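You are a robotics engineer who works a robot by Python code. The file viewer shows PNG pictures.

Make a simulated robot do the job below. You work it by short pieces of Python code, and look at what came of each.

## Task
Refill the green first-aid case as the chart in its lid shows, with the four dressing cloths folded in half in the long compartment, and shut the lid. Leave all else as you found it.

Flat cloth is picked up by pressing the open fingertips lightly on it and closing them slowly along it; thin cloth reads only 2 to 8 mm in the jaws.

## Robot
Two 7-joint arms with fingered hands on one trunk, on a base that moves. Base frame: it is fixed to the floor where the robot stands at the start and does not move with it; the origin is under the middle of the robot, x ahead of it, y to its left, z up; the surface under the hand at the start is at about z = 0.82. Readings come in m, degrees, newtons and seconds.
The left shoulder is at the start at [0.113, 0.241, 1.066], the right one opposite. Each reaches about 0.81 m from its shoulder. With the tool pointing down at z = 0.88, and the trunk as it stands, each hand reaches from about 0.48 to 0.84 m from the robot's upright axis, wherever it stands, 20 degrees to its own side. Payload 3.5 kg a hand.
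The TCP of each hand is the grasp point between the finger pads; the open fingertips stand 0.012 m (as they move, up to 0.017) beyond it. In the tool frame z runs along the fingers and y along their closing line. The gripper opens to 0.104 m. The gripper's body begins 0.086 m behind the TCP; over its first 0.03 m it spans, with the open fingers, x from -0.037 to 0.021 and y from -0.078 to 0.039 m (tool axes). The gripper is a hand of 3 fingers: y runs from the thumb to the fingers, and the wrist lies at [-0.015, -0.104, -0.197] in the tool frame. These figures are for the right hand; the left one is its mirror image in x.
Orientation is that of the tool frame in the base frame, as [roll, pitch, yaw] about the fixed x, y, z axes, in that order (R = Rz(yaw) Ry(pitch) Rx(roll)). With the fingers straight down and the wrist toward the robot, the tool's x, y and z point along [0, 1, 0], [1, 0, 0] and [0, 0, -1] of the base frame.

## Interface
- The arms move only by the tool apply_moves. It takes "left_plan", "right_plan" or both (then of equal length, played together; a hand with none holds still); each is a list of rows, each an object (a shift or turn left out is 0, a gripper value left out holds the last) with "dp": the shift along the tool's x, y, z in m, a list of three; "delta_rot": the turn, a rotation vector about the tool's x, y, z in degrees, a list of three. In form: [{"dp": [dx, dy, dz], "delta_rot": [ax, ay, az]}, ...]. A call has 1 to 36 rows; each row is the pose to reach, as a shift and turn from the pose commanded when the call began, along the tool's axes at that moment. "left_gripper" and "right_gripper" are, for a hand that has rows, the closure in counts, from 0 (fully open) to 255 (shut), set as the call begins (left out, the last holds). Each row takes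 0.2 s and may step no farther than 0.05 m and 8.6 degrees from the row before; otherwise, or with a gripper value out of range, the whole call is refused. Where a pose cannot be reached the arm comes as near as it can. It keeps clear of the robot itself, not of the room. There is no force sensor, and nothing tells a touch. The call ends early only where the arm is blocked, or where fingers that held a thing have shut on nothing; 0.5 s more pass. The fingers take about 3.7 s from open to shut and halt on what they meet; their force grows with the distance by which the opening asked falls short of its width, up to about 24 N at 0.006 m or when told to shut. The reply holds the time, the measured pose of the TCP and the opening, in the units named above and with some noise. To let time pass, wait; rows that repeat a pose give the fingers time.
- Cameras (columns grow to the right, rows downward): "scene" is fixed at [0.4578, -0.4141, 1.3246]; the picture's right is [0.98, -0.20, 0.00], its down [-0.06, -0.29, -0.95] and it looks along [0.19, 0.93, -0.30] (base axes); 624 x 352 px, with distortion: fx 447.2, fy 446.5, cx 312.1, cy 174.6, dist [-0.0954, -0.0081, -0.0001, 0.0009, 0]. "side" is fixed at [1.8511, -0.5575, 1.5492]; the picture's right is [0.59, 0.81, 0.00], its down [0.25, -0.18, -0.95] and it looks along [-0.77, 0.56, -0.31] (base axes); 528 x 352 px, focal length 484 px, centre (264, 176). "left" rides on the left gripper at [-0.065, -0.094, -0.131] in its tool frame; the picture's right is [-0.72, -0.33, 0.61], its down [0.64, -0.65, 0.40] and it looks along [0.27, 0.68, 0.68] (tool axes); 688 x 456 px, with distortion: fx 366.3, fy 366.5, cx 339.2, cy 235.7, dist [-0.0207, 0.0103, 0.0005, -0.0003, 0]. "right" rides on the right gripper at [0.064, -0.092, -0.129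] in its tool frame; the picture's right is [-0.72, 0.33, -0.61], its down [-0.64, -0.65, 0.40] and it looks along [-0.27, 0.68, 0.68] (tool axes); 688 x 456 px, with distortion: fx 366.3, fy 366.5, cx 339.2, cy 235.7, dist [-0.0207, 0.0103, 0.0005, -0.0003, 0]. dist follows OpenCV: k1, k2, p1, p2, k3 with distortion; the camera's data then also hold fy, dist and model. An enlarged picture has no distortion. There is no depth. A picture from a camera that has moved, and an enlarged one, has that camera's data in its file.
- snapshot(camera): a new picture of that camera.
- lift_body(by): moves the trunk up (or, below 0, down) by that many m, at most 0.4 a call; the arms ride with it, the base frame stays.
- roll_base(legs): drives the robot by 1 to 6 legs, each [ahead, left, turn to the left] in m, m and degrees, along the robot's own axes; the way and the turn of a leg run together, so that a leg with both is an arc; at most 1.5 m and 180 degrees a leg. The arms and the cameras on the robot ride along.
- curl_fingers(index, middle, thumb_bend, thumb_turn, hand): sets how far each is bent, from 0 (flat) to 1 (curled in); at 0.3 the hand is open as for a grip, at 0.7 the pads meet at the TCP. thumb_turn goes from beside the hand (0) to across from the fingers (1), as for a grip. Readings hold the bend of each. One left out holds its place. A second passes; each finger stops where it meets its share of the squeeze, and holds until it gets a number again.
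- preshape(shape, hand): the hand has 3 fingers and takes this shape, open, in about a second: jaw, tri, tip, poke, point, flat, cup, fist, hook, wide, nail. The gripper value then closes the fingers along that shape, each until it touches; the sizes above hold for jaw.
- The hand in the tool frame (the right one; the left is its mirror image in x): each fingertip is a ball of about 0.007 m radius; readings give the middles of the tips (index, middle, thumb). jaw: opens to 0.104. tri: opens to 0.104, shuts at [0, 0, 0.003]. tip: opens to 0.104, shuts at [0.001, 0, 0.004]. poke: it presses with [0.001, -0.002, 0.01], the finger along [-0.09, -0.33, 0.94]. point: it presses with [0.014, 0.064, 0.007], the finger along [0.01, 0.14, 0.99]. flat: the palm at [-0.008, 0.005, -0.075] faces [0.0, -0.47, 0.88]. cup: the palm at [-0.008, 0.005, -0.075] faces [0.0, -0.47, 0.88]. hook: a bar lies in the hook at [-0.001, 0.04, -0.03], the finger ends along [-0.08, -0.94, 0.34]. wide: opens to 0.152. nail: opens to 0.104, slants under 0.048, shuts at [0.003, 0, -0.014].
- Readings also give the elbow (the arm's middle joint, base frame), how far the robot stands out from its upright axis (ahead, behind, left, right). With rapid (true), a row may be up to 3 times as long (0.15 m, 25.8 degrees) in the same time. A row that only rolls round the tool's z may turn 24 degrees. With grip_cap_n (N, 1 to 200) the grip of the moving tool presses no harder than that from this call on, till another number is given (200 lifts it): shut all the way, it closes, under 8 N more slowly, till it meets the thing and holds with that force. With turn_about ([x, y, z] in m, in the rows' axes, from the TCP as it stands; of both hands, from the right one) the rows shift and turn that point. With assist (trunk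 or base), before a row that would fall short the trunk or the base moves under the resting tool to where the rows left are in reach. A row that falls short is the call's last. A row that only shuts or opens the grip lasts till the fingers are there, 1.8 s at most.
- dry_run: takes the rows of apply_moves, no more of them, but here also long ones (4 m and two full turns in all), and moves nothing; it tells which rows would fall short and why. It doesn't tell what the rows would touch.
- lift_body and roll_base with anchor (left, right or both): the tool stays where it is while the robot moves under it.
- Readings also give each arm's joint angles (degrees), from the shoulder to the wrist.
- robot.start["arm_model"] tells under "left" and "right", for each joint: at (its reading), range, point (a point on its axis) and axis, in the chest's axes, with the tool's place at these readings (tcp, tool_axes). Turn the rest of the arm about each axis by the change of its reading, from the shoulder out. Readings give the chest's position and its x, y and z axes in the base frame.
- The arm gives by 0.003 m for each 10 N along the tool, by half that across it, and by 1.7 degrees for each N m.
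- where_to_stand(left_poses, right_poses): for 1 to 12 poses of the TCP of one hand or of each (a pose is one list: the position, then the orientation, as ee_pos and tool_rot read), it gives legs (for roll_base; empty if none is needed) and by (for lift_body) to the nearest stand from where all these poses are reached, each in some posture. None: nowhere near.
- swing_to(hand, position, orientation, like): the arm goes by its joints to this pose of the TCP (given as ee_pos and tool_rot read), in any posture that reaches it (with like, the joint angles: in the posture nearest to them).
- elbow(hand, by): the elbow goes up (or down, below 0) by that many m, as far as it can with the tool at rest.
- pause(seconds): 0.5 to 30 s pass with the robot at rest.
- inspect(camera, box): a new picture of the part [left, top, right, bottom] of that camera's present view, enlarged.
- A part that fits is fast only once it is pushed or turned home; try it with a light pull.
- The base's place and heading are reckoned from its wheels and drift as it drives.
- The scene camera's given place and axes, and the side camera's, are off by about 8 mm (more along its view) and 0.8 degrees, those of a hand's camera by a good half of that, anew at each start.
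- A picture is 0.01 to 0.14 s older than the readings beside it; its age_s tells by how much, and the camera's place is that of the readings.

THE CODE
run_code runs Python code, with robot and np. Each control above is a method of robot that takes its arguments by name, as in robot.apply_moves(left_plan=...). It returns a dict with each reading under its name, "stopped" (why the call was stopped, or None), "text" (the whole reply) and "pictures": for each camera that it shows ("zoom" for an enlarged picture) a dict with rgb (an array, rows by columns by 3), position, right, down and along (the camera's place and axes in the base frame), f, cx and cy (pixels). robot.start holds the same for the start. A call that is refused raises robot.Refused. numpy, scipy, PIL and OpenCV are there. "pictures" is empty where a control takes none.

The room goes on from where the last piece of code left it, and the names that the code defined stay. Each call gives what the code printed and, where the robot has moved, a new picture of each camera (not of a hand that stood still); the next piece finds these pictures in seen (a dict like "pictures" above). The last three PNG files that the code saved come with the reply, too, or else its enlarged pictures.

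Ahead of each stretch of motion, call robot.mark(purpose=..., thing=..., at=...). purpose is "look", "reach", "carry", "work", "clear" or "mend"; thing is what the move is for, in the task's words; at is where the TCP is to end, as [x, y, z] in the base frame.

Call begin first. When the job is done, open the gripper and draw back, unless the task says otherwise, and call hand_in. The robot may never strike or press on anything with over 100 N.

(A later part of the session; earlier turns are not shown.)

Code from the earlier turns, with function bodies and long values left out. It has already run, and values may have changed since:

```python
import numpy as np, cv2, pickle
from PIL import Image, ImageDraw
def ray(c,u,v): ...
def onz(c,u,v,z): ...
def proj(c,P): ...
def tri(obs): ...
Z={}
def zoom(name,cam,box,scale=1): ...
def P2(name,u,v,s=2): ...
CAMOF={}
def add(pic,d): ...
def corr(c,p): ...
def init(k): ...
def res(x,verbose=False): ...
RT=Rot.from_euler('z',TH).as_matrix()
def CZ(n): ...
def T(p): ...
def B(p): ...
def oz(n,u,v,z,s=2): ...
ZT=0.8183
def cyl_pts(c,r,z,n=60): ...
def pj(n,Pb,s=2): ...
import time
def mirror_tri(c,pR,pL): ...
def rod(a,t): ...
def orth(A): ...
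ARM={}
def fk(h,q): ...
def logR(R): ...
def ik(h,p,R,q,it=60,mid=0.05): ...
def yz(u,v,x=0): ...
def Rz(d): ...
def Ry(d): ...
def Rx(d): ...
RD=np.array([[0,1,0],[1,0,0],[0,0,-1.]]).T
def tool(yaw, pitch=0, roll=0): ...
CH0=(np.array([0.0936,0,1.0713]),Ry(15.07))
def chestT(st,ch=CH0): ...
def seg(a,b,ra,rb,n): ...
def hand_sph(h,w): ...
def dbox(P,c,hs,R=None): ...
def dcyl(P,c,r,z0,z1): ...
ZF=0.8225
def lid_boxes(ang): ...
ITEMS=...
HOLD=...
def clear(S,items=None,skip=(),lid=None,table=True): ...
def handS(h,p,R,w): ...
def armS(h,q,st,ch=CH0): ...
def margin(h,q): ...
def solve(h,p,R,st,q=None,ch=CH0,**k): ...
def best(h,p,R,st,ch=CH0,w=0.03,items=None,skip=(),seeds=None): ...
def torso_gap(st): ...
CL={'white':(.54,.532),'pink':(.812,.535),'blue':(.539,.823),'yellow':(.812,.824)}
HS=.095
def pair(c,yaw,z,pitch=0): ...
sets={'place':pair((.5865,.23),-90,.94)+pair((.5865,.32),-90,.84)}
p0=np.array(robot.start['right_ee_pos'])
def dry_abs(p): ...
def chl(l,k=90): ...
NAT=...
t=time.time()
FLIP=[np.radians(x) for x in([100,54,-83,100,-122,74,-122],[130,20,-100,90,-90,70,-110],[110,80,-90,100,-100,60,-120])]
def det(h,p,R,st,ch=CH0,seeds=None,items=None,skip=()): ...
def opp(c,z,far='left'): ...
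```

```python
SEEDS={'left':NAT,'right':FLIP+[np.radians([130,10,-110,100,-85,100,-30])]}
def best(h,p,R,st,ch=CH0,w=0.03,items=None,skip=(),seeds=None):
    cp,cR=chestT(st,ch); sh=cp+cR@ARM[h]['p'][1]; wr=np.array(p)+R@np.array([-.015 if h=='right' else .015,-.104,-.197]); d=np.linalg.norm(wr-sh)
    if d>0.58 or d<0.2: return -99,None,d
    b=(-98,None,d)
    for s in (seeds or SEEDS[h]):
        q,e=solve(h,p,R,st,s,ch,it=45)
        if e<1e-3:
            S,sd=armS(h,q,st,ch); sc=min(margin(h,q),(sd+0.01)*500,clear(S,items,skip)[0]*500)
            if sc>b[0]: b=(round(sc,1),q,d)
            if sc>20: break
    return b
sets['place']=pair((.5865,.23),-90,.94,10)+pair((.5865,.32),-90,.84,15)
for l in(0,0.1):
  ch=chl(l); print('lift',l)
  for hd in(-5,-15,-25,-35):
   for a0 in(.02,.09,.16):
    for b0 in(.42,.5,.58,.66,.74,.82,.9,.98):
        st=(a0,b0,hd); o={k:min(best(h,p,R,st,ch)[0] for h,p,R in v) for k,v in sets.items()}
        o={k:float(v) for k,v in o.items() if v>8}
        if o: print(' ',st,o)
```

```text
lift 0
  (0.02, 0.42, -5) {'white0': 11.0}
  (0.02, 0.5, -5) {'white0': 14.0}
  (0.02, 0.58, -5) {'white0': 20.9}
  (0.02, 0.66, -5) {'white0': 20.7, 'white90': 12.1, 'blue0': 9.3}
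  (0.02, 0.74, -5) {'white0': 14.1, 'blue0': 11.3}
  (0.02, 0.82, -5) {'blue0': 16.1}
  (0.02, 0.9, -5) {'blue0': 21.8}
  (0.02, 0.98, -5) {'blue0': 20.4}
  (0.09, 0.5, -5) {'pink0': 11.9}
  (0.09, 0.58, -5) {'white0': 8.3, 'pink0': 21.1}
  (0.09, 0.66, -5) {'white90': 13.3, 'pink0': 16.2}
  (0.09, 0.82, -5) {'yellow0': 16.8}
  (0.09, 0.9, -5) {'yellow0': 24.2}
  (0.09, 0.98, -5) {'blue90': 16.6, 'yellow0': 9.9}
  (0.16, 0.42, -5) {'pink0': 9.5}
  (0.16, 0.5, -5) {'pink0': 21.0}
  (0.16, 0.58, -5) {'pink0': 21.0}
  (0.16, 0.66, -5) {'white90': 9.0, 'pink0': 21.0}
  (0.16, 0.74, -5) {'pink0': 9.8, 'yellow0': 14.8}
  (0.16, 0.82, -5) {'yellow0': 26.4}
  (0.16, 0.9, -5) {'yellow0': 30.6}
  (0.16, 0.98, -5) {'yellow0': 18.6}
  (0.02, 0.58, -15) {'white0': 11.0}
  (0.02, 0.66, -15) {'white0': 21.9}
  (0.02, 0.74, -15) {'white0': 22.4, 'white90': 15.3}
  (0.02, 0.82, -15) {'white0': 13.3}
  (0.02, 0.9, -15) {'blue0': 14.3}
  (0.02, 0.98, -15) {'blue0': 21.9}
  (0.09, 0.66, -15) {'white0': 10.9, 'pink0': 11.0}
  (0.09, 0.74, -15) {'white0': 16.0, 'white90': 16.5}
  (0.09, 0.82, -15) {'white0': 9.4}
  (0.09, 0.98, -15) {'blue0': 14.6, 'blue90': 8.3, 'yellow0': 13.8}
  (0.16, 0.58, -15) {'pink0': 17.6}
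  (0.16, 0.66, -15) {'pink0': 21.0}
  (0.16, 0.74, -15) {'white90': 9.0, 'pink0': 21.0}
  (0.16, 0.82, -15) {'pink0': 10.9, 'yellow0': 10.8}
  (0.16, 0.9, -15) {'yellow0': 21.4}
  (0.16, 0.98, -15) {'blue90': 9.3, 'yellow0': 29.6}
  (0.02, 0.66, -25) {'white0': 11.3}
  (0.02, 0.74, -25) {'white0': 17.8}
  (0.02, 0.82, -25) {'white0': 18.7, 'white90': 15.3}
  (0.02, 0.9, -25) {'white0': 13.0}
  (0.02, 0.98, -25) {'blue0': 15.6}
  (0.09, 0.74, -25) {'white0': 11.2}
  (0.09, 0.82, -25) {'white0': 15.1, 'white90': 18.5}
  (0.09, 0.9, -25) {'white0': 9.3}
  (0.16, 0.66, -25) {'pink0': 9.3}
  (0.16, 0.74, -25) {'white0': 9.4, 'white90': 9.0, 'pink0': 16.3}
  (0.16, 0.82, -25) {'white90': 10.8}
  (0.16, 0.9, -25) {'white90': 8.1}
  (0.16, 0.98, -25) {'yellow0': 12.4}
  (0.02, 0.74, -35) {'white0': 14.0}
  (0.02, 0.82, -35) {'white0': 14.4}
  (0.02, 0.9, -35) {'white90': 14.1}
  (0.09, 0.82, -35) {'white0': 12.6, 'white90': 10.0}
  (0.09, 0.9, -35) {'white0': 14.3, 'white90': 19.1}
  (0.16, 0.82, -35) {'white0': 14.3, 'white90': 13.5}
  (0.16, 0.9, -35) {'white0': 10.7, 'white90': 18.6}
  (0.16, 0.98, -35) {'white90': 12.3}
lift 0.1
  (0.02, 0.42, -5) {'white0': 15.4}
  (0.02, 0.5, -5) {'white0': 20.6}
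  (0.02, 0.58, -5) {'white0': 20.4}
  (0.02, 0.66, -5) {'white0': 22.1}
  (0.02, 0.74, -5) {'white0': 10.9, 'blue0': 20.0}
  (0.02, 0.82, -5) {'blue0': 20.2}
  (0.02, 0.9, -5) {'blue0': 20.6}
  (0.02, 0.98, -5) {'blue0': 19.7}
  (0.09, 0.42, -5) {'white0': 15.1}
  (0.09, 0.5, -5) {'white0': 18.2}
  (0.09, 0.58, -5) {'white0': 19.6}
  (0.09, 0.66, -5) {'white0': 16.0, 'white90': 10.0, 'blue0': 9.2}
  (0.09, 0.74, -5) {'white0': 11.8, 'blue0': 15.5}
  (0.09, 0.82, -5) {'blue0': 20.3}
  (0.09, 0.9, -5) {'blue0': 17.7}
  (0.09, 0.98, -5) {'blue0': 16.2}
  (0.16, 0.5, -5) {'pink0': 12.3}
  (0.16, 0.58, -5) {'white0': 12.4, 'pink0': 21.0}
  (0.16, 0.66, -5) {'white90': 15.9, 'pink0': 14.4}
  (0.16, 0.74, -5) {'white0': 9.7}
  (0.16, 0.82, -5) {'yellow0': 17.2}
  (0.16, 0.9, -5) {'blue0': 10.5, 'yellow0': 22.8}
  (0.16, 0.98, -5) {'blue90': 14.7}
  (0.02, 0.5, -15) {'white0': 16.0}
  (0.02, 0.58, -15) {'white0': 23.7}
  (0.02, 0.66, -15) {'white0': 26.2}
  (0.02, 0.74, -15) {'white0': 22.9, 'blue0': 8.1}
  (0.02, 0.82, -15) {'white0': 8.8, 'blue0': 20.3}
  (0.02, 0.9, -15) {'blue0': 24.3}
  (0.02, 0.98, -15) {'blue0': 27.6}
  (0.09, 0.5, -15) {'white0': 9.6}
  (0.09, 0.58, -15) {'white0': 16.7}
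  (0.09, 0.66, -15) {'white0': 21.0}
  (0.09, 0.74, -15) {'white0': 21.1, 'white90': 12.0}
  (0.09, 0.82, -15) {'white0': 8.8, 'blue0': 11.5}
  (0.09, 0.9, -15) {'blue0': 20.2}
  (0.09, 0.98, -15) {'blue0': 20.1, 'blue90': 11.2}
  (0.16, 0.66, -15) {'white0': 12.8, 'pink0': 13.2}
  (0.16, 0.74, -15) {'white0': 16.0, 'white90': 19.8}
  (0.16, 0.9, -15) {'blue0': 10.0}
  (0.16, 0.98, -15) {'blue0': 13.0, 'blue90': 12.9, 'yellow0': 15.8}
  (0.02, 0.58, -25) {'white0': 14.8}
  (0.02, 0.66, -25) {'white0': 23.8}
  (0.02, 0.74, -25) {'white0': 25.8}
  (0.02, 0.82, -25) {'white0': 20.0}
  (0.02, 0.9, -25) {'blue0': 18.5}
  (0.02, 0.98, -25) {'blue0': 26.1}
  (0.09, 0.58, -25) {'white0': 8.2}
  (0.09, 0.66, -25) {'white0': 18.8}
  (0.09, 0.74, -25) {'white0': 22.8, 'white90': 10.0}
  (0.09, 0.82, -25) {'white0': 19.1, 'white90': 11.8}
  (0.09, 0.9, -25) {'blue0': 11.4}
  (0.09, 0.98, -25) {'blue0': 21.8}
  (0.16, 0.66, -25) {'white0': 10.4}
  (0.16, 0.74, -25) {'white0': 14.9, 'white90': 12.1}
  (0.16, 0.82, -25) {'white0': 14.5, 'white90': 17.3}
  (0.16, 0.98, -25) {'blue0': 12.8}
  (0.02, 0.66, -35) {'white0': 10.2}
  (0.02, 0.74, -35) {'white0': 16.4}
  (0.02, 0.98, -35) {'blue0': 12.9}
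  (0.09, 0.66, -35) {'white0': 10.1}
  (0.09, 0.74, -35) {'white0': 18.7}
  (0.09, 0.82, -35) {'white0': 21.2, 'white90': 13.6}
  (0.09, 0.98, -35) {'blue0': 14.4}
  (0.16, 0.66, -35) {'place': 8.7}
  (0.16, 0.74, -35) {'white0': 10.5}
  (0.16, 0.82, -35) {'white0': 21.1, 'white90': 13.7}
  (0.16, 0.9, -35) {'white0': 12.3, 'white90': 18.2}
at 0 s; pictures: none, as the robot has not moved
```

```python
def pair2(c,yaw,z,pitch=0,yl=None,yr=None,hs=HS):
    d=Rz(yaw)@np.array([0,hs,0]); c=np.r_[c,z]; return [('left',c+d,tool(yaw if yl is None else yl,pitch)),('right',c-d,tool(yaw if yr is None else yr,pitch))]
for l in(-0.04,0,0.06):
  for hd in(-15,-25,-35,-45):
    a0=.2
    while torso_gap((a0,.5,hd))<0.022: a0-=.005
    for a in(a0,a0-.06):
      row=[]
      for b0 in(.35,.42,.49,.56,.63,.70):
        st=(a,b0,hd); ps=pair2((.5865,.235),-90,.93,0)+pair2((.5865,.32),-90,.84,10)
        row.append([int(best(h,p,R,st,chl(l))[0]) for h,p,R in ps])
      print(l,hd,round(a,3),row)
```

```text
-0.04 -15 0.18 [[26, 5, 23, -98], [26, 14, 29, -9], [14, 9, 35, 2], [0, -98, 26, 10], [-99, -98, 14, -98], [-99, 0, 0, -98]]
-0.04 -15 0.12 [[27, 3, 35, -98], [24, 14, 35, -8], [11, 12, 34, 3], [-8, 11, 24, 12], [-99, 9, 11, 12], [-99, 9, -99, 12]]
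-0.04 -25 0.165 [[26, -3, 17, -98], [25, 7, 22, -98], [25, 11, 30, -6], [17, 11, 35, 5], [1, 10, 28, 14], [-99, 10, 17, 12]]
-0.04 -25 0.105 [[27, -7, 32, -98], [27, 4, 35, -98], [27, 13, 35, -8], [14, 15, 35, 3], [-99, 17, 27, 13], [-99, 12, 13, 19]]
-0.04 -35 0.15 [[24, -98, 14, -98], [24, -3, 16, -98], [24, 7, 22, -98], [25, 14, 32, -5], [21, 12, 35, 5], [1, 14, 32, 15]]
-0.04 -35 0.09 [[27, -98, 28, -98], [27, -8, 30, -98], [27, 2, 35, -98], [27, 11, 35, -9], [17, 14, 35, 1], [-99, 16, 30, 11]]
-0.04 -45 0.145 [[18, -98, 11, -98], [24, -98, 12, -98], [23, -3, 16, -98], [23, 6, 23, -98], [24, 13, 33, -5], [24, 18, 35, 5]]
-0.04 -45 0.085 [[27, -98, 25, -99], [27, -98, 26, -98], [27, -11, 29, -98], [27, -2, 35, -98], [27, 5, 35, -11], [20, 12, 35, -2]]
0 -15 0.18 [[27, 3, 29, -98], [27, 15, 35, -8], [15, 9, 35, 4], [0, 5, 25, 12], [-99, -98, 13, 7], [-99, 4, -4, -98]]
0 -15 0.12 [[27, 3, 35, -98], [24, 13, 35, -7], [11, 19, 33, 3], [-99, 18, 22, 12], [-99, 15, 8, 16], [-99, 14, -99, 12]]
0 -25 0.165 [[27, -5, 23, -98], [27, 6, 28, -98], [27, 16, 35, -6], [17, 19, 35, 5], [0, 13, 27, 14], [-99, 14, 15, 14]]
0 -25 0.105 [[27, -8, 35, -98], [27, 3, 35, -98], [27, 13, 35, -7], [13, 17, 35, 3], [-99, 14, 25, 13], [-99, 16, 9, 16]]
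0 -35 0.15 [[26, -98, 19, -98], [26, -4, 22, -98], [26, 7, 28, -98], [27, 15, 35, -4], [20, 17, 35, 5], [-99, 19, 30, 15]]
0 -35 0.09 [[27, -98, 34, -98], [27, -9, 35, -98], [27, 1, 35, -98], [27, 10, 35, -8], [14, 18, 35, 2], [-99, 21, 28, 11]]
0 -45 0.145 [[20, -98, 15, -98], [26, -98, 16, -98], [25, -4, 21, -98], [25, 5, 29, -98], [26, 13, 35, -4], [23, 19, 35, 5]]
0 -45 0.085 [[27, -98, 30, -99], [27, -98, 31, -98], [27, -12, 35, -98], [27, -2, 35, -98], [27, 5, 35, -8], [-99, 11, 35, 1]]
0.06 -15 0.18 [[27, 3, 35, -98], [26, 15, 35, -2], [14, 14, 32, 4], [-4, 10, 21, 14], [-99, 10, 8, 15], [-99, 14, -99, 13]]
0.06 -15 0.12 [[27, 2, 35, -98], [22, 14, 35, -3], [6, 18, 28, 3], [-99, 18, 16, 14], [-99, 18, -99, 17], [-99, 18, -99, 14]]
0.06 -25 0.165 [[27, -3, 34, -98], [27, 6, 35, -98], [27, 16, 35, -4], [15, 19, 34, 7], [-99, 20, 23, 16], [-99, 21, 7, 16]]
0.06 -25 0.105 [[27, -8, 35, -98], [27, 2, 35, -98], [24, 13, 35, -3], [-99, 20, 31, 6], [-99, 21, 18, 13], [-99, 23, -99, 19]]
0.06 -35 0.15 [[27, -98, 29, -98], [27, -2, 33, -98], [27, 6, 35, -98], [27, 15, 35, -2], [16, 23, 35, 8], [-99, 26, 25, 15]]
0.06 -35 0.09 [[27, -98, 35, -99], [27, -9, 35, -98], [27, 0, 35, -98], [26, 12, 35, -4], [-99, 17, 33, 4], [-99, 22, 18, 13]]
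0.06 -45 0.145 [[25, -98, 24, -98], [27, -98, 26, -98], [27, -3, 32, -98], [27, 6, 35, -7], [27, 14, 35, 1], [16, 19, 35, 9]]
0.06 -45 0.085 [[27, -98, 35, -99], [27, -98, 35, -99], [27, -7, 35, -98], [27, -1, 35, -98], [27, 7, 35, -6], [-99, 12, 35, 1]]
at 0 s; pictures: none, as the robot has not moved
```

```python
NAT=[np.radians(x) for x in([100,54,-83,100,58,-74,58],[70,35,-35,100,36,-95,35],[110,70,-90,90,85,-60,-20],[30,50,-40,110,30,-60,40])]
SEEDS={'left':NAT,'right':NAT}
def opp(c,z,hs=.09):
    return [('left',np.array([c[0]+hs,c[1],z]),tool(-90)),('right',np.array([c[0]-hs,c[1],z]),tool(90))]
S2={'place':opp((.5865,.225),.94)+opp((.5865,.305),.84)}
for k,c in CL.items(): S2[k]=opp(c,.83)+(opp(c,.99) if 0 else [])
for l in(-0.04,0):
  for hd in(-10,-20,-30):
    a0=.2
    while torso_gap((a0,.5,hd))<0.022: a0-=.005
    for a in(a0,a0-.06,a0-.12):
      res_={}
      for b0 in np.arange(.3,1.0,.05):
        st=(a,b0,hd)
        for k,v in S2.items():
            if abs(b0-v[0][1][1]-.1)>.25: continue
            s=min(best(h,p,R,st,chl(l))[0] for h,p,R in v)
            if s>5: res_.setdefault(k,[]).append((round(float(b0),2),int(s)))
      print(l,hd,round(a,3),res_)
```

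```text
-0.04 -10 0.19 {'place': [(0.3, 7)], 'pink': [(0.45, 6), (0.5, 8), (0.55, 9), (0.6, 11)], 'white': [(0.5, 6)], 'yellow': [(0.75, 8), (0.8, 16), (0.85, 23)]}
-0.04 -10 0.13 {'place': [(0.3, 19), (0.35, 17), (0.4, 14), (0.45, 9)], 'white': [(0.4, 5), (0.45, 14), (0.5, 16), (0.55, 10), (0.6, 5), (0.8, 7)], 'blue': [(0.7, 7), (0.75, 15), (0.8, 15), (0.85, 9)]}
-0.04 -10 0.07 {'place': [(0.3, 23), (0.35, 22), (0.4, 13)], 'white': [(0.4, 6), (0.45, 15), (0.5, 23), (0.55, 22), (0.6, 18), (0.65, 16), (0.7, 15), (0.75, 13)], 'blue': [(0.7, 8), (0.75, 16), (0.8, 24), (0.85, 21), (0.9, 17), (0.95, 15)]}
-0.04 -20 0.17 {'place': [(0.3, 17), (0.35, 19), (0.4, 16), (0.45, 14), (0.5, 14), (0.55, 9)], 'white': [(0.5, 7), (0.55, 10), (0.6, 7), (0.8, 7), (0.85, 12)], 'pink': [(0.6, 9), (0.65, 14)], 'blue': [(0.8, 7), (0.85, 11), (0.9, 6)], 'yellow': [(0.9, 10), (0.95, 16)]}
-0.04 -20 0.11 {'place': [(0.3, 15), (0.35, 23), (0.4, 23), (0.45, 23), (0.5, 16)], 'white': [(0.5, 12), (0.55, 21), (0.6, 20), (0.65, 18), (0.7, 17), (0.75, 18), (0.8, 20), (0.85, 14)], 'blue': [(0.75, 5), (0.8, 14), (0.85, 22), (0.9, 19), (0.95, 17)]}
-0.04 -20 0.05 {'place': [(0.3, 12), (0.35, 19), (0.4, 23), (0.45, 20), (0.5, 8)], 'white': [(0.5, 10), (0.55, 18), (0.6, 26), (0.65, 32), (0.7, 31), (0.75, 28), (0.8, 20), (0.85, 9)], 'blue': [(0.8, 12), (0.85, 20), (0.9, 27), (0.95, 32)]}
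-0.04 -30 0.155 {'place': [(0.3, 6), (0.35, 14), (0.4, 21), (0.45, 23), (0.5, 23), (0.55, 23)], 'white': [(0.55, 5), (0.6, 8), (0.65, 13), (0.7, 17), (0.75, 18), (0.8, 21), (0.85, 25)], 'blue': [(0.85, 5), (0.9, 9), (0.95, 14)]}
-0.04 -30 0.095 {'place': [(0.35, 9), (0.4, 16), (0.45, 23), (0.5, 23), (0.55, 23)], 'white': [(0.55, 9), (0.6, 17), (0.65, 24), (0.7, 30), (0.75, 33), (0.8, 35), (0.85, 29)], 'blue': [(0.85, 10), (0.9, 18), (0.95, 25)]}
-0.04 -30 0.035 {'place': [(0.4, 10), (0.45, 16), (0.5, 21), (0.55, 17)], 'white': [(0.6, 12), (0.65, 18), (0.7, 24), (0.75, 29), (0.8, 33), (0.85, 27)], 'blue': [(0.85, 6), (0.9, 13), (0.95, 20)]}
0 -10 0.19 {'place': [(0.3, 8), (0.35, 6), (0.4, 5)], 'white': [(0.4, 5), (0.45, 14), (0.5, 9)], 'pink': [(0.45, 5)], 'blue': [(0.7, 7), (0.75, 15), (0.8, 8)], 'yellow': [(0.75, 7)]}
0 -10 0.13 {'place': [(0.3, 21), (0.35, 19), (0.4, 18), (0.45, 9)], 'white': [(0.4, 8), (0.45, 16), (0.5, 20), (0.55, 14), (0.6, 10), (0.65, 7), (0.7, 7), (0.75, 9), (0.8, 6)], 'blue': [(0.7, 9), (0.75, 18), (0.8, 19), (0.85, 13), (0.9, 9), (0.95, 7)]}
0 -10 0.07 {'place': [(0.3, 23), (0.35, 21), (0.4, 12)], 'white': [(0.4, 8), (0.45, 16), (0.5, 24), (0.55, 27), (0.6, 23), (0.65, 21), (0.7, 21), (0.75, 12)], 'blue': [(0.7, 9), (0.75, 18), (0.8, 25), (0.85, 26), (0.9, 22), (0.95, 21)]}
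0 -20 0.17 {'place': [(0.3, 19), (0.35, 20), (0.4, 20), (0.45, 19), (0.5, 19), (0.55, 9)], 'white': [(0.45, 6), (0.5, 13), (0.55, 16), (0.6, 12), (0.65, 9), (0.7, 8), (0.75, 10), (0.8, 13), (0.85, 14)], 'pink': [(0.6, 6)], 'blue': [(0.75, 8), (0.8, 13), (0.85, 15), (0.9, 11), (0.95, 8)]}
0 -20 0.11 {'place': [(0.3, 16), (0.35, 23), (0.4, 23), (0.45, 23), (0.5, 15)], 'white': [(0.45, 6), (0.5, 14), (0.55, 22), (0.6, 25), (0.65, 23), (0.7, 22), (0.75, 23), (0.8, 22), (0.85, 12)], 'blue': [(0.75, 7), (0.8, 16), (0.85, 24), (0.9, 24), (0.95, 22)]}
0 -20 0.05 {'place': [(0.3, 12), (0.35, 19), (0.4, 23), (0.45, 19)], 'white': [(0.5, 12), (0.55, 19), (0.6, 26), (0.65, 32), (0.7, 34), (0.75, 27), (0.8, 18)], 'blue': [(0.75, 5), (0.8, 13), (0.85, 21), (0.9, 27), (0.95, 33)]}
0 -30 0.155 {'place': [(0.3, 8), (0.35, 15), (0.4, 23), (0.45, 23), (0.5, 23), (0.55, 23)], 'white': [(0.5, 5), (0.55, 10), (0.6, 14), (0.65, 19), (0.7, 22), (0.75, 23), (0.8, 26), (0.85, 28)], 'blue': [(0.8, 7), (0.85, 10), (0.9, 14), (0.95, 20)]}
0 -30 0.095 {'place': [(0.35, 10), (0.4, 17), (0.45, 23), (0.5, 23), (0.55, 22)], 'white': [(0.55, 11), (0.6, 18), (0.65, 25), (0.7, 30), (0.75, 35), (0.8, 35), (0.85, 28)], 'blue': [(0.85, 12), (0.9, 19), (0.95, 26)]}
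0 -30 0.035 {'place': [(0.4, 10), (0.45, 15), (0.5, 20), (0.55, 11)], 'white': [(0.55, 5), (0.6, 12), (0.65, 19), (0.7, 24), (0.75, 28), (0.8, 32), (0.85, 24)], 'blue': [(0.85, 7), (0.9, 14), (0.95, 20)]}
at 0 s; pictures: none, as the robot has not moved
```

```python
def itemposes(k):
    v=ITEMS[k]; zg=v[3]-0.008
    if v[0]=='b': return [((np.r_[v[1],ZT+zg],tool(v[5])),(np.r_[HOLD[k],ZF+zg],tool(0)))]
    return [((np.r_[v[1],ZT+zg],tool(y1)),(np.r_[HOLD[k],ZF+zg],tool(y2))) for y1,y2 in((-20,0),(0,30),(-45,45),(20,60))]
for l in(0,0.08):
 for hd in(15,0,-15):
  for a0 in(.08,.13,.175):
    for b0 in(-.05,.05,.15,.25):
        st=(a0,b0,hd)
        if torso_gap(st)<.015: continue
        o={}
        for k in('purple','orange','flaster','sargi','gauze'):
            ps=itemposes(k)
            o[k]=(int(max(best('right',*a,st,chl(l))[0] for a,b in ps)),int(max(best('right',*b,st,chl(l))[0] for a,b in ps)))
        if sum(min(v)>3 for v in o.values())>=4: print(l,st,o)
```

```text
0 (0.08, -0.05, 15) {'purple': (23, 12), 'orange': (46, 23), 'flaster': (49, 13), 'sargi': (-98, 23), 'gauze': (21, 21)}
0 (0.08, 0.15, 15) {'purple': (23, 21), 'orange': (54, 20), 'flaster': (49, -98), 'sargi': (10, 21), 'gauze': (21, 7)}
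0 (0.13, -0.05, 15) {'purple': (19, 12), 'orange': (32, 19), 'flaster': (54, 11), 'sargi': (-99, 23), 'gauze': (19, 19)}
0 (0.08, 0.05, 0) {'purple': (22, 8), 'orange': (48, 25), 'flaster': (28, 15), 'sargi': (4, 19), 'gauze': (30, 20)}
0 (0.08, 0.15, 0) {'purple': (23, 25), 'orange': (51, 30), 'flaster': (-99, 10), 'sargi': (14, 34), 'gauze': (32, 23)}
0 (0.08, 0.25, 0) {'purple': (23, 31), 'orange': (32, 32), 'flaster': (-99, 13), 'sargi': (31, 31), 'gauze': (41, 15)}
0 (0.13, 0.05, 0) {'purple': (23, 10), 'orange': (51, 21), 'flaster': (42, 5), 'sargi': (-98, 21), 'gauze': (19, 19)}
0 (0.13, 0.15, 0) {'purple': (23, 21), 'orange': (53, 24), 'flaster': (45, -98), 'sargi': (5, 26), 'gauze': (20, 15)}
0 (0.13, 0.25, 0) {'purple': (23, 25), 'orange': (46, 20), 'flaster': (26, -98), 'sargi': (23, 19), 'gauze': (29, 4)}
0 (0.13, 0.15, -15) {'purple': (13, 7), 'orange': (39, 24), 'flaster': (-99, 14), 'sargi': (15, 18), 'gauze': (35, 20)}
0 (0.13, 0.25, -15) {'purple': (19, 23), 'orange': (29, 36), 'flaster': (-99, 15), 'sargi': (29, 32), 'gauze': (42, 19)}
0 (0.175, 0.15, -15) {'purple': (23, 9), 'orange': (46, 26), 'flaster': (29, 4), 'sargi': (6, 20), 'gauze': (24, 19)}
0 (0.175, 0.25, -15) {'purple': (23, 25), 'orange': (46, 25), 'flaster': (-99, 5), 'sargi': (22, 25), 'gauze': (31, 9)}
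0.08 (0.08, -0.05, 15) {'purple': (23, 9), 'orange': (54, 27), 'flaster': (36, 25), 'sargi': (7, 21), 'gauze': (32, 21)}
0.08 (0.08, 0.05, 15) {'purple': (23, 27), 'orange': (58, 33), 'flaster': (31, 14), 'sargi': (5, 36), 'gauze': (28, 32)}
0.08 (0.08, 0.15, 15) {'purple': (23, 33), 'orange': (50, 32), 'flaster': (-99, 11), 'sargi': (17, 33), 'gauze': (32, 19)}
0.08 (0.08, 0.25, 15) {'purple': (23, 33), 'orange': (25, 29), 'flaster': (-99, 15), 'sargi': (28, 27), 'gauze': (42, 13)}
0.08 (0.13, -0.05, 15) {'purple': (23, 11), 'orange': (45, 25), 'flaster': (48, 16), 'sargi': (-98, 22), 'gauze': (21, 20)}
0.08 (0.13, 0.05, 15) {'purple': (23, 25), 'orange': (51, 27), 'flaster': (52, 5), 'sargi': (-98, 34), 'gauze': (17, 23)}
0.08 (0.13, 0.15, 15) {'purple': (23, 27), 'orange': (53, 20), 'flaster': (50, -98), 'sargi': (9, 21), 'gauze': (21, 10)}
0.08 (0.175, -0.05, 15) {'purple': (23, 11), 'orange': (33, 23), 'flaster': (53, 11), 'sargi': (-99, 22), 'gauze': (17, 18)}
0.08 (0.13, 0.05, 0) {'purple': (23, 9), 'orange': (49, 26), 'flaster': (22, 18), 'sargi': (5, 21), 'gauze': (31, 20)}
0.08 (0.13, 0.15, 0) {'purple': (23, 25), 'orange': (51, 36), 'flaster': (-99, 13), 'sargi': (15, 35), 'gauze': (33, 24)}
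0.08 (0.13, 0.25, 0) {'purple': (23, 37), 'orange': (32, 32), 'flaster': (-99, 15), 'sargi': (31, 31), 'gauze': (41, 16)}
0.08 (0.175, 0.05, 0) {'purple': (23, 11), 'orange': (53, 27), 'flaster': (40, 10), 'sargi': (-98, 21), 'gauze': (21, 20)}
0.08 (0.175, 0.15, 0) {'purple': (23, 27), 'orange': (56, 26), 'flaster': (42, 4), 'sargi': (7, 27), 'gauze': (22, 16)}
0.08 (0.175, 0.25, 0) {'purple': (23, 26), 'orange': (48, 21), 'flaster': (-99, 7), 'sargi': (24, 20), 'gauze': (31, 6)}
0.08 (0.175, 0.15, -15) {'purple': (15, 10), 'orange': (39, 26), 'flaster': (-99, 17), 'sargi': (17, 21), 'gauze': (37, 23)}
at 0 s; pictures: none, as the robot has not moved
```

```python
INCASE={k:[ITEMS[k][0],HOLD[k],ITEMS[k][2],ITEMS[k][3],ZF,0.0] for k in ITEMS}
bots=['teal','brown','blue','yellow']
W0={k:(ITEMS[k] if k in bots else INCASE[k]) for k in ITEMS}
gz={'teal':.047,'brown':.061,'blue':.070,'yellow':.051}; gw={'teal':.039,'brown':.018,'blue':.024,'yellow':.025}
for h in('right','left'):
  for k in bots:
    print(h,k)
    for yaw in(70,90,110):
      row=[]
      for roll in(0,15,25,35,45,55):
        R=tool(yaw,0,roll); p=np.r_[ITEMS[k][1],ZT+gz[k]]-R@np.array([-.0025 if h=='right' else .0025,0,.005])
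        S=handS(h,p,R,gw[k]+.014); c1=clear(S[:29],W0,(k,)); c2=clear(S[29:],W0,(k,))
        row.append(f'{roll}:{c1[0]*1e3:.0f}/{c2[0]*1e3:.0f}{c2[1][:2]}')
      print('   ',yaw,row)
```

```text
right teal
    70 ['0:36/-11li', '15:34/1li', '25:33/26li', '35:32/52li', '45:31/71ta', '55:31/64ta']
    90 ['0:36/-2li', '15:34/33li', '25:33/59li', '35:32/76ta', '45:31/71ta', '55:31/64ta']
    110 ['0:33/36li', '15:34/69li', '25:33/80ta', '35:32/76ta', '45:31/71ta', '55:31/64ta']
right brown
    70 ['0:-10/-20li', '15:-9/-46li', '25:-5/-28li', '35:-5/-9li', '45:-5/-12li', '55:-6/-5li']
    90 ['0:-12/-36li', '15:-11/-23li', '25:-4/-11li', '35:-3/-21li', '45:-3/6li', '55:-3/29te']
    110 ['0:-9/-42li', '15:-8/-16li', '25:-12/-16li', '35:-10/10li', '45:-9/26li', '55:-8/29te']
right blue
    70 ['0:-6/-32li', '15:7/-45li', '25:10/-12li', '35:10/-2li', '45:10/-15li', '55:10/11li']
    90 ['0:-12/-47li', '15:5/-7li', '25:13/-9li', '35:13/-6li', '45:13/22li', '55:13/42te']
    110 ['0:-8/-26li', '15:-8/-19li', '25:-1/0li', '35:5/26li', '45:5/42li', '55:5/36ye']
right yellow
    70 ['0:33/-44li', '15:36/-3li', '25:36/-16li', '35:36/10li', '45:36/36li', '55:35/36te']
    90 ['0:37/-10li', '15:39/-9li', '25:38/18li', '35:36/45li', '45:36/62bl', '55:35/67bl']
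    110 ['0:25/-6li', '15:39/27li', '25:38/52li', '35:36/69bl', '45:36/75ta', '55:35/68ta']
left teal
    70 ['0:36/-25li', '15:34/24li', '25:33/57li', '35:32/73ta', '45:31/67ta', '55:31/60ta']
    90 ['0:36/9li', '15:34/61li', '25:33/78ta', '35:32/73ta', '45:31/67ta', '55:31/60ta']
    110 ['0:34/44li', '15:34/79bl', '25:33/78ta', '35:32/73ta', '45:31/67ta', '55:31/60ta']
left brown
    70 ['0:-11/-17li', '15:-5/-26li', '25:-0/-52li', '35:-1/-19li', '45:-1/7li', '55:-2/23li']
    90 ['0:-9/-18li', '15:-10/-48li', '25:-4/-15li', '35:-3/9li', '45:-3/27li', '55:-3/34li']
    110 ['0:-10/-42li', '15:-8/-21li', '25:-11/-12li', '35:-10/3li', '45:-9/18li', '55:-8/32li']
left blue
    70 ['0:-2/-23li', '15:11/-43li', '25:15/-36li', '35:14/-3li', '45:14/23li', '55:13/39li']
    90 ['0:-11/-28li', '15:6/-32li', '25:13/2li', '35:13/26li', '45:13/44li', '55:13/41te']
    110 ['0:-9/-49li', '15:-7/-10li', '25:-0/4li', '35:5/20li', '45:5/34li', '55:5/43ye']
left yellow
    70 ['0:35/-40li', '15:38/-18li', '25:37/16li', '35:36/45bl', '45:36/46te', '55:35/37te']
    90 ['0:38/-33li', '15:39/19li', '25:38/53li', '35:36/60bl', '45:36/64bl', '55:35/64ta']
    110 ['0:26/2li', '15:39/41li', '25:38/56li', '35:36/71li', '45:36/71ta', '55:35/64ta']
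at 0 s; pictures: none, as the robot has not moved
```

```python
def gpose(h,c,z,R): return np.r_[c,z]-R@np.array([-.0025 if h=='right' else .0025,0,.005])
ROLL={'left':{'teal':15,'brown':42,'blue':33,'yellow':22},'right':{'teal':20,'brown':50,'blue':45,'yellow':30}}
def evalb(h,st,l=0):
    o={}
    for k in bots:
        s1=max(best(h,gpose(h,ITEMS[k][1],ZT+gz[k],R),R,st,chl(l),items=W0,skip=(k,))[0] for R in [tool(y,0,ROLL[h][k]) for y in ((85,) if k in('brown',) else (90,105))])
        s2=max((best(h,gpose(h,HOLD[k],ZF+gz[k],R),R,st,chl(l),items=W0,skip=(k,))[0],y) for y in(45,70,90,115) for R in [tool(y,0,ROLL[h][k])])
        o[k]=(int(s1),int(s2[0]),s2[1])
    return o
for hd in(90,105):
  for a0 in(.62,.70,.78):
    for b0 in(-.51,-.57):
        st=(a0,b0,hd); print('R',st,torso_gap(st),evalb('right',st))
for hd in(75,90,105,120):
  for a0,b0 in((.95,-.56),(1.05,-.52),(1.12,-.46),(1.18,-.4),(1.2,-.3)):
        st=(a0,b0,hd); print('L',st,torso_gap(st),evalb('left',st))
```

```text
R (0.62, -0.51, 90) 0.024 {'teal': (47, 6, 90), 'brown': (45, 15, 45), 'blue': (35, 18, 70), 'yellow': (-99, 10, 45)}
R (0.62, -0.57, 90) 0.074 {'teal': (33, 0, 90), 'brown': (45, 18, 70), 'blue': (-99, 31, 70), 'yellow': (-99, 18, 45)}
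R (0.7, -0.51, 90) 0.027 {'teal': (43, -98, 90), 'brown': (45, 8, 70), 'blue': (31, 24, 70), 'yellow': (-99, 7, 45)}
R (0.7, -0.57, 90) 0.087 {'teal': (33, -99, 115), 'brown': (40, 12, 70), 'blue': (-99, 23, 70), 'yellow': (-99, 12, 70)}
R (0.78, -0.51, 90) -0.001 {'teal': (37, -99, 115), 'brown': (39, 0, 70), 'blue': (24, 11, 70), 'yellow': (-99, 3, 70)}
R (0.78, -0.57, 90) 0.054 {'teal': (27, -99, 115), 'brown': (33, -2, 90), 'blue': (-99, 11, 70), 'yellow': (-99, -1, 70)}
R (0.62, -0.51, 105) 0.005 {'teal': (60, 6, 70), 'brown': (39, 0, 70), 'blue': (51, 8, 90), 'yellow': (-99, -4, 70)}
R (0.62, -0.57, 105) 0.065 {'teal': (56, 18, 90), 'brown': (45, 18, 45), 'blue': (25, 15, 70), 'yellow': (-99, 11, 45)}
R (0.7, -0.51, 105) 0.005 {'teal': (58, 4, 70), 'brown': (34, 4, 45), 'blue': (51, 13, 70), 'yellow': (-99, -1, 70)}
R (0.7, -0.57, 105) 0.065 {'teal': (53, 12, 90), 'brown': (45, 19, 45), 'blue': (39, 24, 70), 'yellow': (-99, 10, 45)}
R (0.78, -0.51, 105) -0.001 {'teal': (54, 0, 90), 'brown': (34, 5, 45), 'blue': (47, 13, 70), 'yellow': (26, 2, 70)}
R (0.78, -0.57, 105) 0.054 {'teal': (49, -99, 115), 'brown': (45, 8, 70), 'blue': (38, 27, 70), 'yellow': (-99, 12, 45)}
L (0.95, -0.56, 75) 0.021 {'teal': (-7, 61, 70), 'brown': (-14, 34, 45), 'blue': (-21, 18, 90), 'yellow': (-99, 40, 45)}
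L (1.05, -0.52, 75) 0.014 {'teal': (-13, 55, 70), 'brown': (-15, 37, 45), 'blue': (-19, 24, 45), 'yellow': (-99, 44, 45)}
L (1.12, -0.46, 75) 0.01 {'teal': (-22, 49, 115), 'brown': (-15, 35, 90), 'blue': (-22, 18, 70), 'yellow': (-7, 34, 45)}
L (1.18, -0.4, 75) 0.025 {'teal': (-23, 41, 115), 'brown': (-15, 26, 90), 'blue': (-20, 11, 90), 'yellow': (-16, 26, 45)}
L (1.2, -0.3, 75) 0.014 {'teal': (-98, 28, 90), 'brown': (-99, 18, 115), 'blue': (-17, 1, 115), 'yellow': (-24, 12, 115)}
L (0.95, -0.56, 90) 0.021 {'teal': (-99, 54, 70), 'brown': (-9, 43, 45), 'blue': (-99, 26, 45), 'yellow': (-99, 51, 45)}
L (1.05, -0.52, 90) 0.014 {'teal': (1, 57, 90), 'brown': (-9, 48, 45), 'blue': (-9, 29, 45), 'yellow': (-99, 53, 45)}
L (1.12, -0.46, 90) -0.004 {'teal': (-8, 61, 90), 'brown': (-10, 50, 45), 'blue': (-16, 30, 45), 'yellow': (-99, 52, 45)}
L (1.18, -0.4, 90) 0.025 {'teal': (-16, 61, 90), 'brown': (-10, 43, 45), 'blue': (-22, 31, 45), 'yellow': (-3, 49, 45)}
L (1.2, -0.3, 90) 0.014 {'teal': (-16, 48, 70), 'brown': (-98, 27, 45), 'blue': (-16, 14, 45), 'yellow': (-24, 32, 45)}
L (0.95, -0.56, 105) 0.021 {'teal': (-99, 32, 70), 'brown': (-99, 45, 45), 'blue': (-99, 41, 70), 'yellow': (-99, 39, 45)}
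L (1.05, -0.52, 105) 0.014 {'teal': (-99, 36, 90), 'brown': (-2, 52, 45), 'blue': (-99, 40, 45), 'yellow': (-99, 47, 45)}
L (1.12, -0.46, 105) 0.01 {'teal': (7, 45, 90), 'brown': (-5, 57, 45), 'blue': (-2, 38, 45), 'yellow': (-99, 54, 45)}
L (1.18, -0.4, 105) 0.014 {'teal': (0, 51, 115), 'brown': (-6, 57, 45), 'blue': (-7, 39, 45), 'yellow': (-99, 57, 45)}
L (1.2, -0.3, 105) 0.014 {'teal': (-18, 61, 90), 'brown': (-12, 48, 45), 'blue': (-17, 31, 45), 'yellow': (-17, 48, 45)}
L (0.95, -0.56, 120) 0.021 {'teal': (-99, -99, 115), 'brown': (-99, 23, 45), 'blue': (-99, 29, 45), 'yellow': (-99, 11, 45)}
L (1.05, -0.52, 120) 0.014 {'teal': (-99, -99, 115), 'brown': (-99, 32, 45), 'blue': (-99, 39, 45), 'yellow': (-99, 24, 70)}
L (1.12, -0.46, 120) 0.01 {'teal': (-99, -99, 115), 'brown': (2, 42, 45), 'blue': (-99, 48, 45), 'yellow': (-99, 36, 70)}
L (1.18, -0.4, 120) 0.025 {'teal': (7, -99, 115), 'brown': (0, 48, 45), 'blue': (-99, 51, 45), 'yellow': (-99, 45, 70)}
L (1.2, -0.3, 120) 0.014 {'teal': (-6, 47, 90), 'brown': (-6, 55, 45), 'blue': (-15, 38, 45), 'yellow': (-3, 55, 45)}
at 0 s; pictures: none, as the robot has not moved
```

```python
gz.update(purple=.054,orange=.057,sargi=.060,gauze=.046,flaster=.018); gw.update(purple=.034,orange=.024,sargi=.048,gauze=.034,flaster=.046)
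order=['yellow','purple','orange','sargi','gauze','flaster','teal','brown','blue']
for i,k in enumerate(order):
    W={j:INCASE[j] for j in order[:i]}; h='left' if k=='yellow' else 'right'; roll=ROLL['right'][k] if k in('teal','brown','blue') else 0
    ys=(-90,-60,-30,0) if k=='yellow' else ((0,) if k in('purple','orange') else ((30,45,60,75,90,105,120) if roll else(-30,-15,0,15,30,45,60,75)))
    print(k,[(y,)+(lambda c:(round(c[0]*1e3),c[1][:3]))(clear(handS(h,gpose(h,HOLD[k],ZF+gz[k],R),R,gw[k]+.010),W)) for y in ys for R in [tool(y,0,roll)]])
for st in((.17,.42,-20),(.11,.45,-20),(.17,.5,-20),(.10,.14,0)):
    print(st)
    for y,pi,ro in((-90,0,0),(-75,0,0),(-65,0,0),(-75,0,-12)):
        R=tool(y,pi,ro); p=gpose('left',ITEMS['yellow'][1],ZT+gz['yellow'],R)
        print('  pick',y,ro,clear(handS('left',p,R,.045),ITEMS,('yellow',)),det('left',p,R,st,chl(-.02)))
    for y in(-90,-60,-30):
        R=tool(y); print('  put',y,det('left',gpose('left',HOLD['yellow'],ZF+gz['yellow'],R),R,st,chl(-.02)))
for st in((.66,-.53,100),(.7,-.52,100)):
  for pi in(10,20):
    R=tool(95,pi,30); p=gpose('right',ITEMS['yellow'][1],ZT+gz['yellow'],R); print(st,pi,clear(handS('right',p,R,.045),{},()),det('right',p,R,st,items={}))
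```

```text
yellow [(-90, 45, 'tab'), (-60, 45, 'tab'), (-30, 45, 'tab'), (0, 45, 'tab')]
purple [(0, 17, 'cas')]
orange [(0, 23, 'cas')]
sargi [(-30, 9, 'pur'), (-15, 8, 'pur'), (0, 8, 'pur'), (15, 8, 'pur'), (30, 9, 'pur'), (45, 13, 'cas'), (60, 12, 'cas'), (75, 11, 'cas')]
gauze [(-30, -6, 'sar'), (-15, -8, 'sar'), (0, -7, 'sar'), (15, -7, 'sar'), (30, -1, 'sar'), (45, 2, 'cas'), (60, -1, 'cas'), (75, -1, 'cas')]
flaster [(-30, -2, 'cas'), (-15, 7, 'cas'), (0, 12, 'tab'), (15, 12, 'tab'), (30, 12, 'tab'), (45, 7, 'cas'), (60, 1, 'cas'), (75, -3, 'cas')]
teal [(30, -7, 'cas'), (45, -4, 'cas'), (60, -2, 'gau'), (75, 2, 'gau'), (90, 12, 'gau'), (105, 4, 'cas'), (120, -2, 'cas')]
brown [(30, 3, 'yel'), (45, 6, 'yel'), (60, 10, 'sar'), (75, 2, 'sar'), (90, 3, 'sar'), (105, 8, 'sar'), (120, 5, 'gau')]
blue [(30, 9, 'ora'), (45, 9, 'ora'), (60, 12, 'ora'), (75, 16, 'ora'), (90, 11, 'lid'), (105, -34, 'lid'), (120, -27, 'lid')]
(0.17, 0.42, -20)
  pick -90 0 (0.0167, 'blue') [102  31 -75  62 105 -71 -43] m=44 self=0.065 env=(0.0486, 'lid') d=0.53
  pick -75 0 (0.0128, 'lid') [ 86  28 -45  73  74 -81 -22] m=34 self=0.064 env=(0.0389, 'lid') d=0.50
  pick -65 0 (0.0051, 'lid') [103  37 -78  79  88 -61  -5] m=54 self=0.073 env=(0.033, 'lid') d=0.49
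  pick -75 -12 (0.0346, 'blue') [101  31 -73  58 106 -72 -28] m=43 self=0.064 env=(0.0649, 'lid') d=0.54
  put -90 [104   0 -81  83  78 -63  14] m=23 self=0.014 env=(0.0896, 'lid') d=0.47
  put -60 [106  -4 -84  89  59 -74  55] m=19 self=0.007 env=(0.104, 'lid') d=0.46
  put -30 [107 -12 -84  83  53 -92  83] m=11 self=-0.010 env=(0.1121, 'lid') d=0.47
(0.11, 0.45, -20)
  pick -90 0 (0.0167, 'blue') -- d=0.59
  pick -75 0 (0.0128, 'lid') [ 97  14 -46  38  74 -77 -40] m=36 self=0.041 env=(0.0389, 'lid') d=0.57
  pick -65 0 (0.0051, 'lid') [104  22 -76  49  92 -63 -22] m=45 self=0.051 env=(0.033, 'lid') d=0.55
  pick -75 -12 (0.0346, 'blue') -- d=0.60
  put -90 [105  -7 -79  60  85 -61  -4] m=16 self=0.001 env=(0.1344, 'case') d=0.53
  put -60 [106  -8 -82  70  63 -68  40] m=15 self=-0.001 env=(0.1371, 'case') d=0.51
  put -30 [ 99 -17 -74  65  41 -89  66] m=6 self=-0.016 env=(0.1051, 'case') d=0.52
(0.17, 0.5, -20)
  pick -90 0 (0.0167, 'blue') [104  16 -74  46 102 -71 -44] m=39 self=0.041 env=(0.0486, 'lid') d=0.56
  pick -75 0 (0.0128, 'lid') [ 91  15 -47  60  69 -78 -22] m=37 self=0.043 env=(0.0389, 'lid') d=0.53
  pick -65 0 (0.0051, 'lid') [104  23 -79  66  85 -61  -3] m=46 self=0.053 env=(0.033, 'lid') d=0.52
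  pick -75 -12 (0.0346, 'blue') [103  15 -72  41 103 -71 -29] m=38 self=0.040 env=(0.0649, 'lid') d=0.56
  put -90 [105 -18 -80  54  81 -61   1] m=5 self=-0.020 env=(0.1255, 'lid') d=0.54
  put -60 [103 -21 -78  61  56 -72  42] m=2 self=-0.024 env=(0.1286, 'case') d=0.53
  put -30 -- d=0.55
(0.1, 0.14, 0)
  pick -90 0 (0.0167, 'blue') -- d=0.65
  pick -75 0 (0.0128, 'lid') -- d=0.62
  pick -65 0 (0.0051, 'lid') -- d=0.61
  pick -75 -12 (0.0346, 'blue') -- d=0.66
  put -90 [103  20 -79  97  96 -64 -15] m=43 self=0.048 env=(0.1239, 'case') d=0.43
  put -60 [104  21 -81 109  72 -66  30] m=35 self=0.050 env=(0.1293, 'case') d=0.38
  put -30 [106  16 -83 113  58 -82  68] m=31 self=0.040 env=(0.13, 'case') d=0.37
(0.66, -0.53, 100) 10 (0.0363, 'lid') -- d=0.60
(0.66, -0.53, 100) 20 (0.0315, 'lid') [ 91  34 -67  36  96 -30   7] m=34 self=0.071 env=(0.1067, 'lid') d=0.57
(0.7, -0.52, 100) 10 (0.0363, 'lid') -- d=0.58
(0.7, -0.52, 100) 20 (0.0315, 'lid') [ 91  36 -72  47  83 -27  26] m=45 self=0.073 env=(0.1068, 'lid') d=0.56
at 0 s; pictures: none, as the robot has not moved
```

```python
from scipy.ndimage import map_coordinates, gaussian_filter
def shot(name,cam,box=None,save=False,scale=2):
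    r=robot.inspect(camera=cam,box=[int(round(x)) for x in box]) if box is not None else robot.snapshot(camera=cam)
    c=r['pictures']['zoom' if box is not None else cam]; Z[name]=c; CAMOF[name]=cam
    if save: Image.fromarray(c['rgb']).resize((int(c['rgb'].shape[1]*scale),int(c['rgb'].shape[0]*scale)),Image.LANCZOS).save(name+'.png')
    return c
_G={}
def gimg(n,s=1.0):
    key=(n,id(Z[n]),s)
    if key not in _G: _G[key]=np.stack([gaussian_filter(np.sqrt(Z[n]['rgb'][...,i].astype(float))*16,s) for i in range(3)],-1)
    return _G[key]
def edges(n,cam,P,Pt,k,thr=3.0):
    # P, Pt: points and points a little along the edge (camera's frame). returns mask, found uv, normals
    uv=proj(cam,P); t=proj(cam,Pt)-uv; t/=np.linalg.norm(t,axis=1)[:,None]+1e-12; nr=np.c_[-t[:,1],t[:,0]]
    im=gimg(n); H,W=im.shape[:2]; s=np.arange(-k-1,k+1.01,0.5)
    ok=(uv[:,0]>k+3)&(uv[:,0]<W-k-4)&(uv[:,1]>k+3)&(uv[:,1]<H-k-4)&(((P-cam['position'])@cam['along'])>0.02)
    prof=0
    for o in(-1.5,0,1.5):
        X=uv[:,None,:]+s[None,:,None]*nr[:,None,:]+o*t[:,None,:]
        prof=prof+np.stack([map_coordinates(im[...,i],[X[...,1],X[...,0]],order=1,mode='nearest') for i in range(3)],-1)/3
    g=np.linalg.norm(prof[:,2:]-prof[:,:-2],axis=2); ss=s[1:-1]
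    j=np.argmax(g*np.exp(-.5*(ss/(k*1.0))**2),1); ok&=(j>0)&(j<len(ss)-1); j=np.clip(j,1,len(ss)-2); i=np.arange(len(j))
    for _ in range(3):
        j=np.clip(j+(g[i,j+1]>g[i,j])-((g[i,j-1]>g[i,j])&~(g[i,j+1]>g[i,j])).astype(int),1,len(ss)-2)
    a,b,c=g[i,j-1],g[i,j],g[i,j+1]; ok&=(b>thr)&(b>=a)&(b>=c)
    d=ss[j]+0.5*0.5*(a-c)/np.minimum(a-2*b+c,-1e-6)
    return ok,uv+d[:,None]*nr,nr
def circ(c,r,z,n=48):
    t=np.linspace(0,2*np.pi,n,endpoint=False); f=lambda t:np.c_[c[0]+r*np.cos(t),c[1]+r*np.sin(t),z+0*t]
    return f(t),f(t+.01)
def line(a,b,n=12,m=.08):
    a=np.array(a,float);b=np.array(b,float); t=np.linspace(m,1-m,n)[:,None]; return a+(b-a)*t,a+(b-a)*(t+.005)
def rect(c,ha,hb,z,n=8,ang=0):
    R=Rz(ang); k=[np.r_[c[0],c[1],z]+R@np.array([sa*ha,sb*hb,0]) for sa,sb in((1,1),(1,-1),(-1,-1),(-1,1))]
    L=[line(k[i],k[(i+1)%4],n,.15) for i in range(4)]; return np.vstack([l[0] for l in L]),np.vstack([l[1] for l in L])
def camT(c):
    c=dict(c)
    for k in('position','right','down','along'): c[k]=RT.T@c[k]
    return c
def overlay(n,cam,P,name=None,scale=2,col=(255,0,0),im=None,r=1.2):
    if im is None:
        im=Image.fromarray(Z[n]['rgb']); im=im.resize((int(im.width*scale),int(im.height*scale)),Image.LANCZOS)
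    d=ImageDraw.Draw(im)
    for u,v in (proj(cam,P)+.5)*scale-.5: d.ellipse([u-r,v-r,u+r,v+r],fill=col)
    if name: im.save(name)
    return im
shot('e_l1','left',[400,120,570,232]); shot('e_l2','left',[455,78,640,200]); shot('e_l3','left',[470,145,625,248])
shot('e_r1','right',[20,88,205,210]); shot('e_r2','right',[0,195,180,314]); shot('e_s1','side',[190,205,278,240]); shot('e_c1','scene',[190,278,310,346])
RINGS={'sargi':[.5973,.1615,.025],'gauze':[.5287,.1675,.018],'teal':[.4765,.1283,.019],'brown':[.529,.0976,.015],'yellow':[.5975,.093,.0125],'blue':[.597,.0274,.021]}
RECTS={'purple':[.672,.143,.0185,.0425],'orange':[.671,.039,.0135,.031]}
MP=dict(zr=.8445,wall=.004,wall2=.003,peg=[.5127,.026,.0075,.854])
def holder_model(RINGS,RECTS,MP,only=None):
    L=[]
    for k,(a,b,r) in RINGS.items():
        if only is None or k in only: L+=[circ((a,b),r,MP['zr']),circ((a,b),r+MP['wall'],MP['zr'])]
    for k,(a,b,ha,hb) in RECTS.items():
        if only is None or k in only: L+=[rect((a,b),ha,hb,MP['zr']),rect((a,b),ha+MP['wall2'],hb+MP['wall2'],MP['zr'])]
    if only is None or 'flaster' in only: p=MP['peg']; L+=[circ(p[:2],p[2],p[3],24)]
    return np.vstack([l[0] for l in L]),np.vstack([l[1] for l in L])
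P,_=holder_model(RINGS,RECTS,MP)
for n in('e_l1','z3','z2'): overlay(n,camT(CZ(n)),P,'o_'+n+'.png')
```

```text
at 0 s; pictures: o_e_l1.png, o_z3.png, o_z2.png
```

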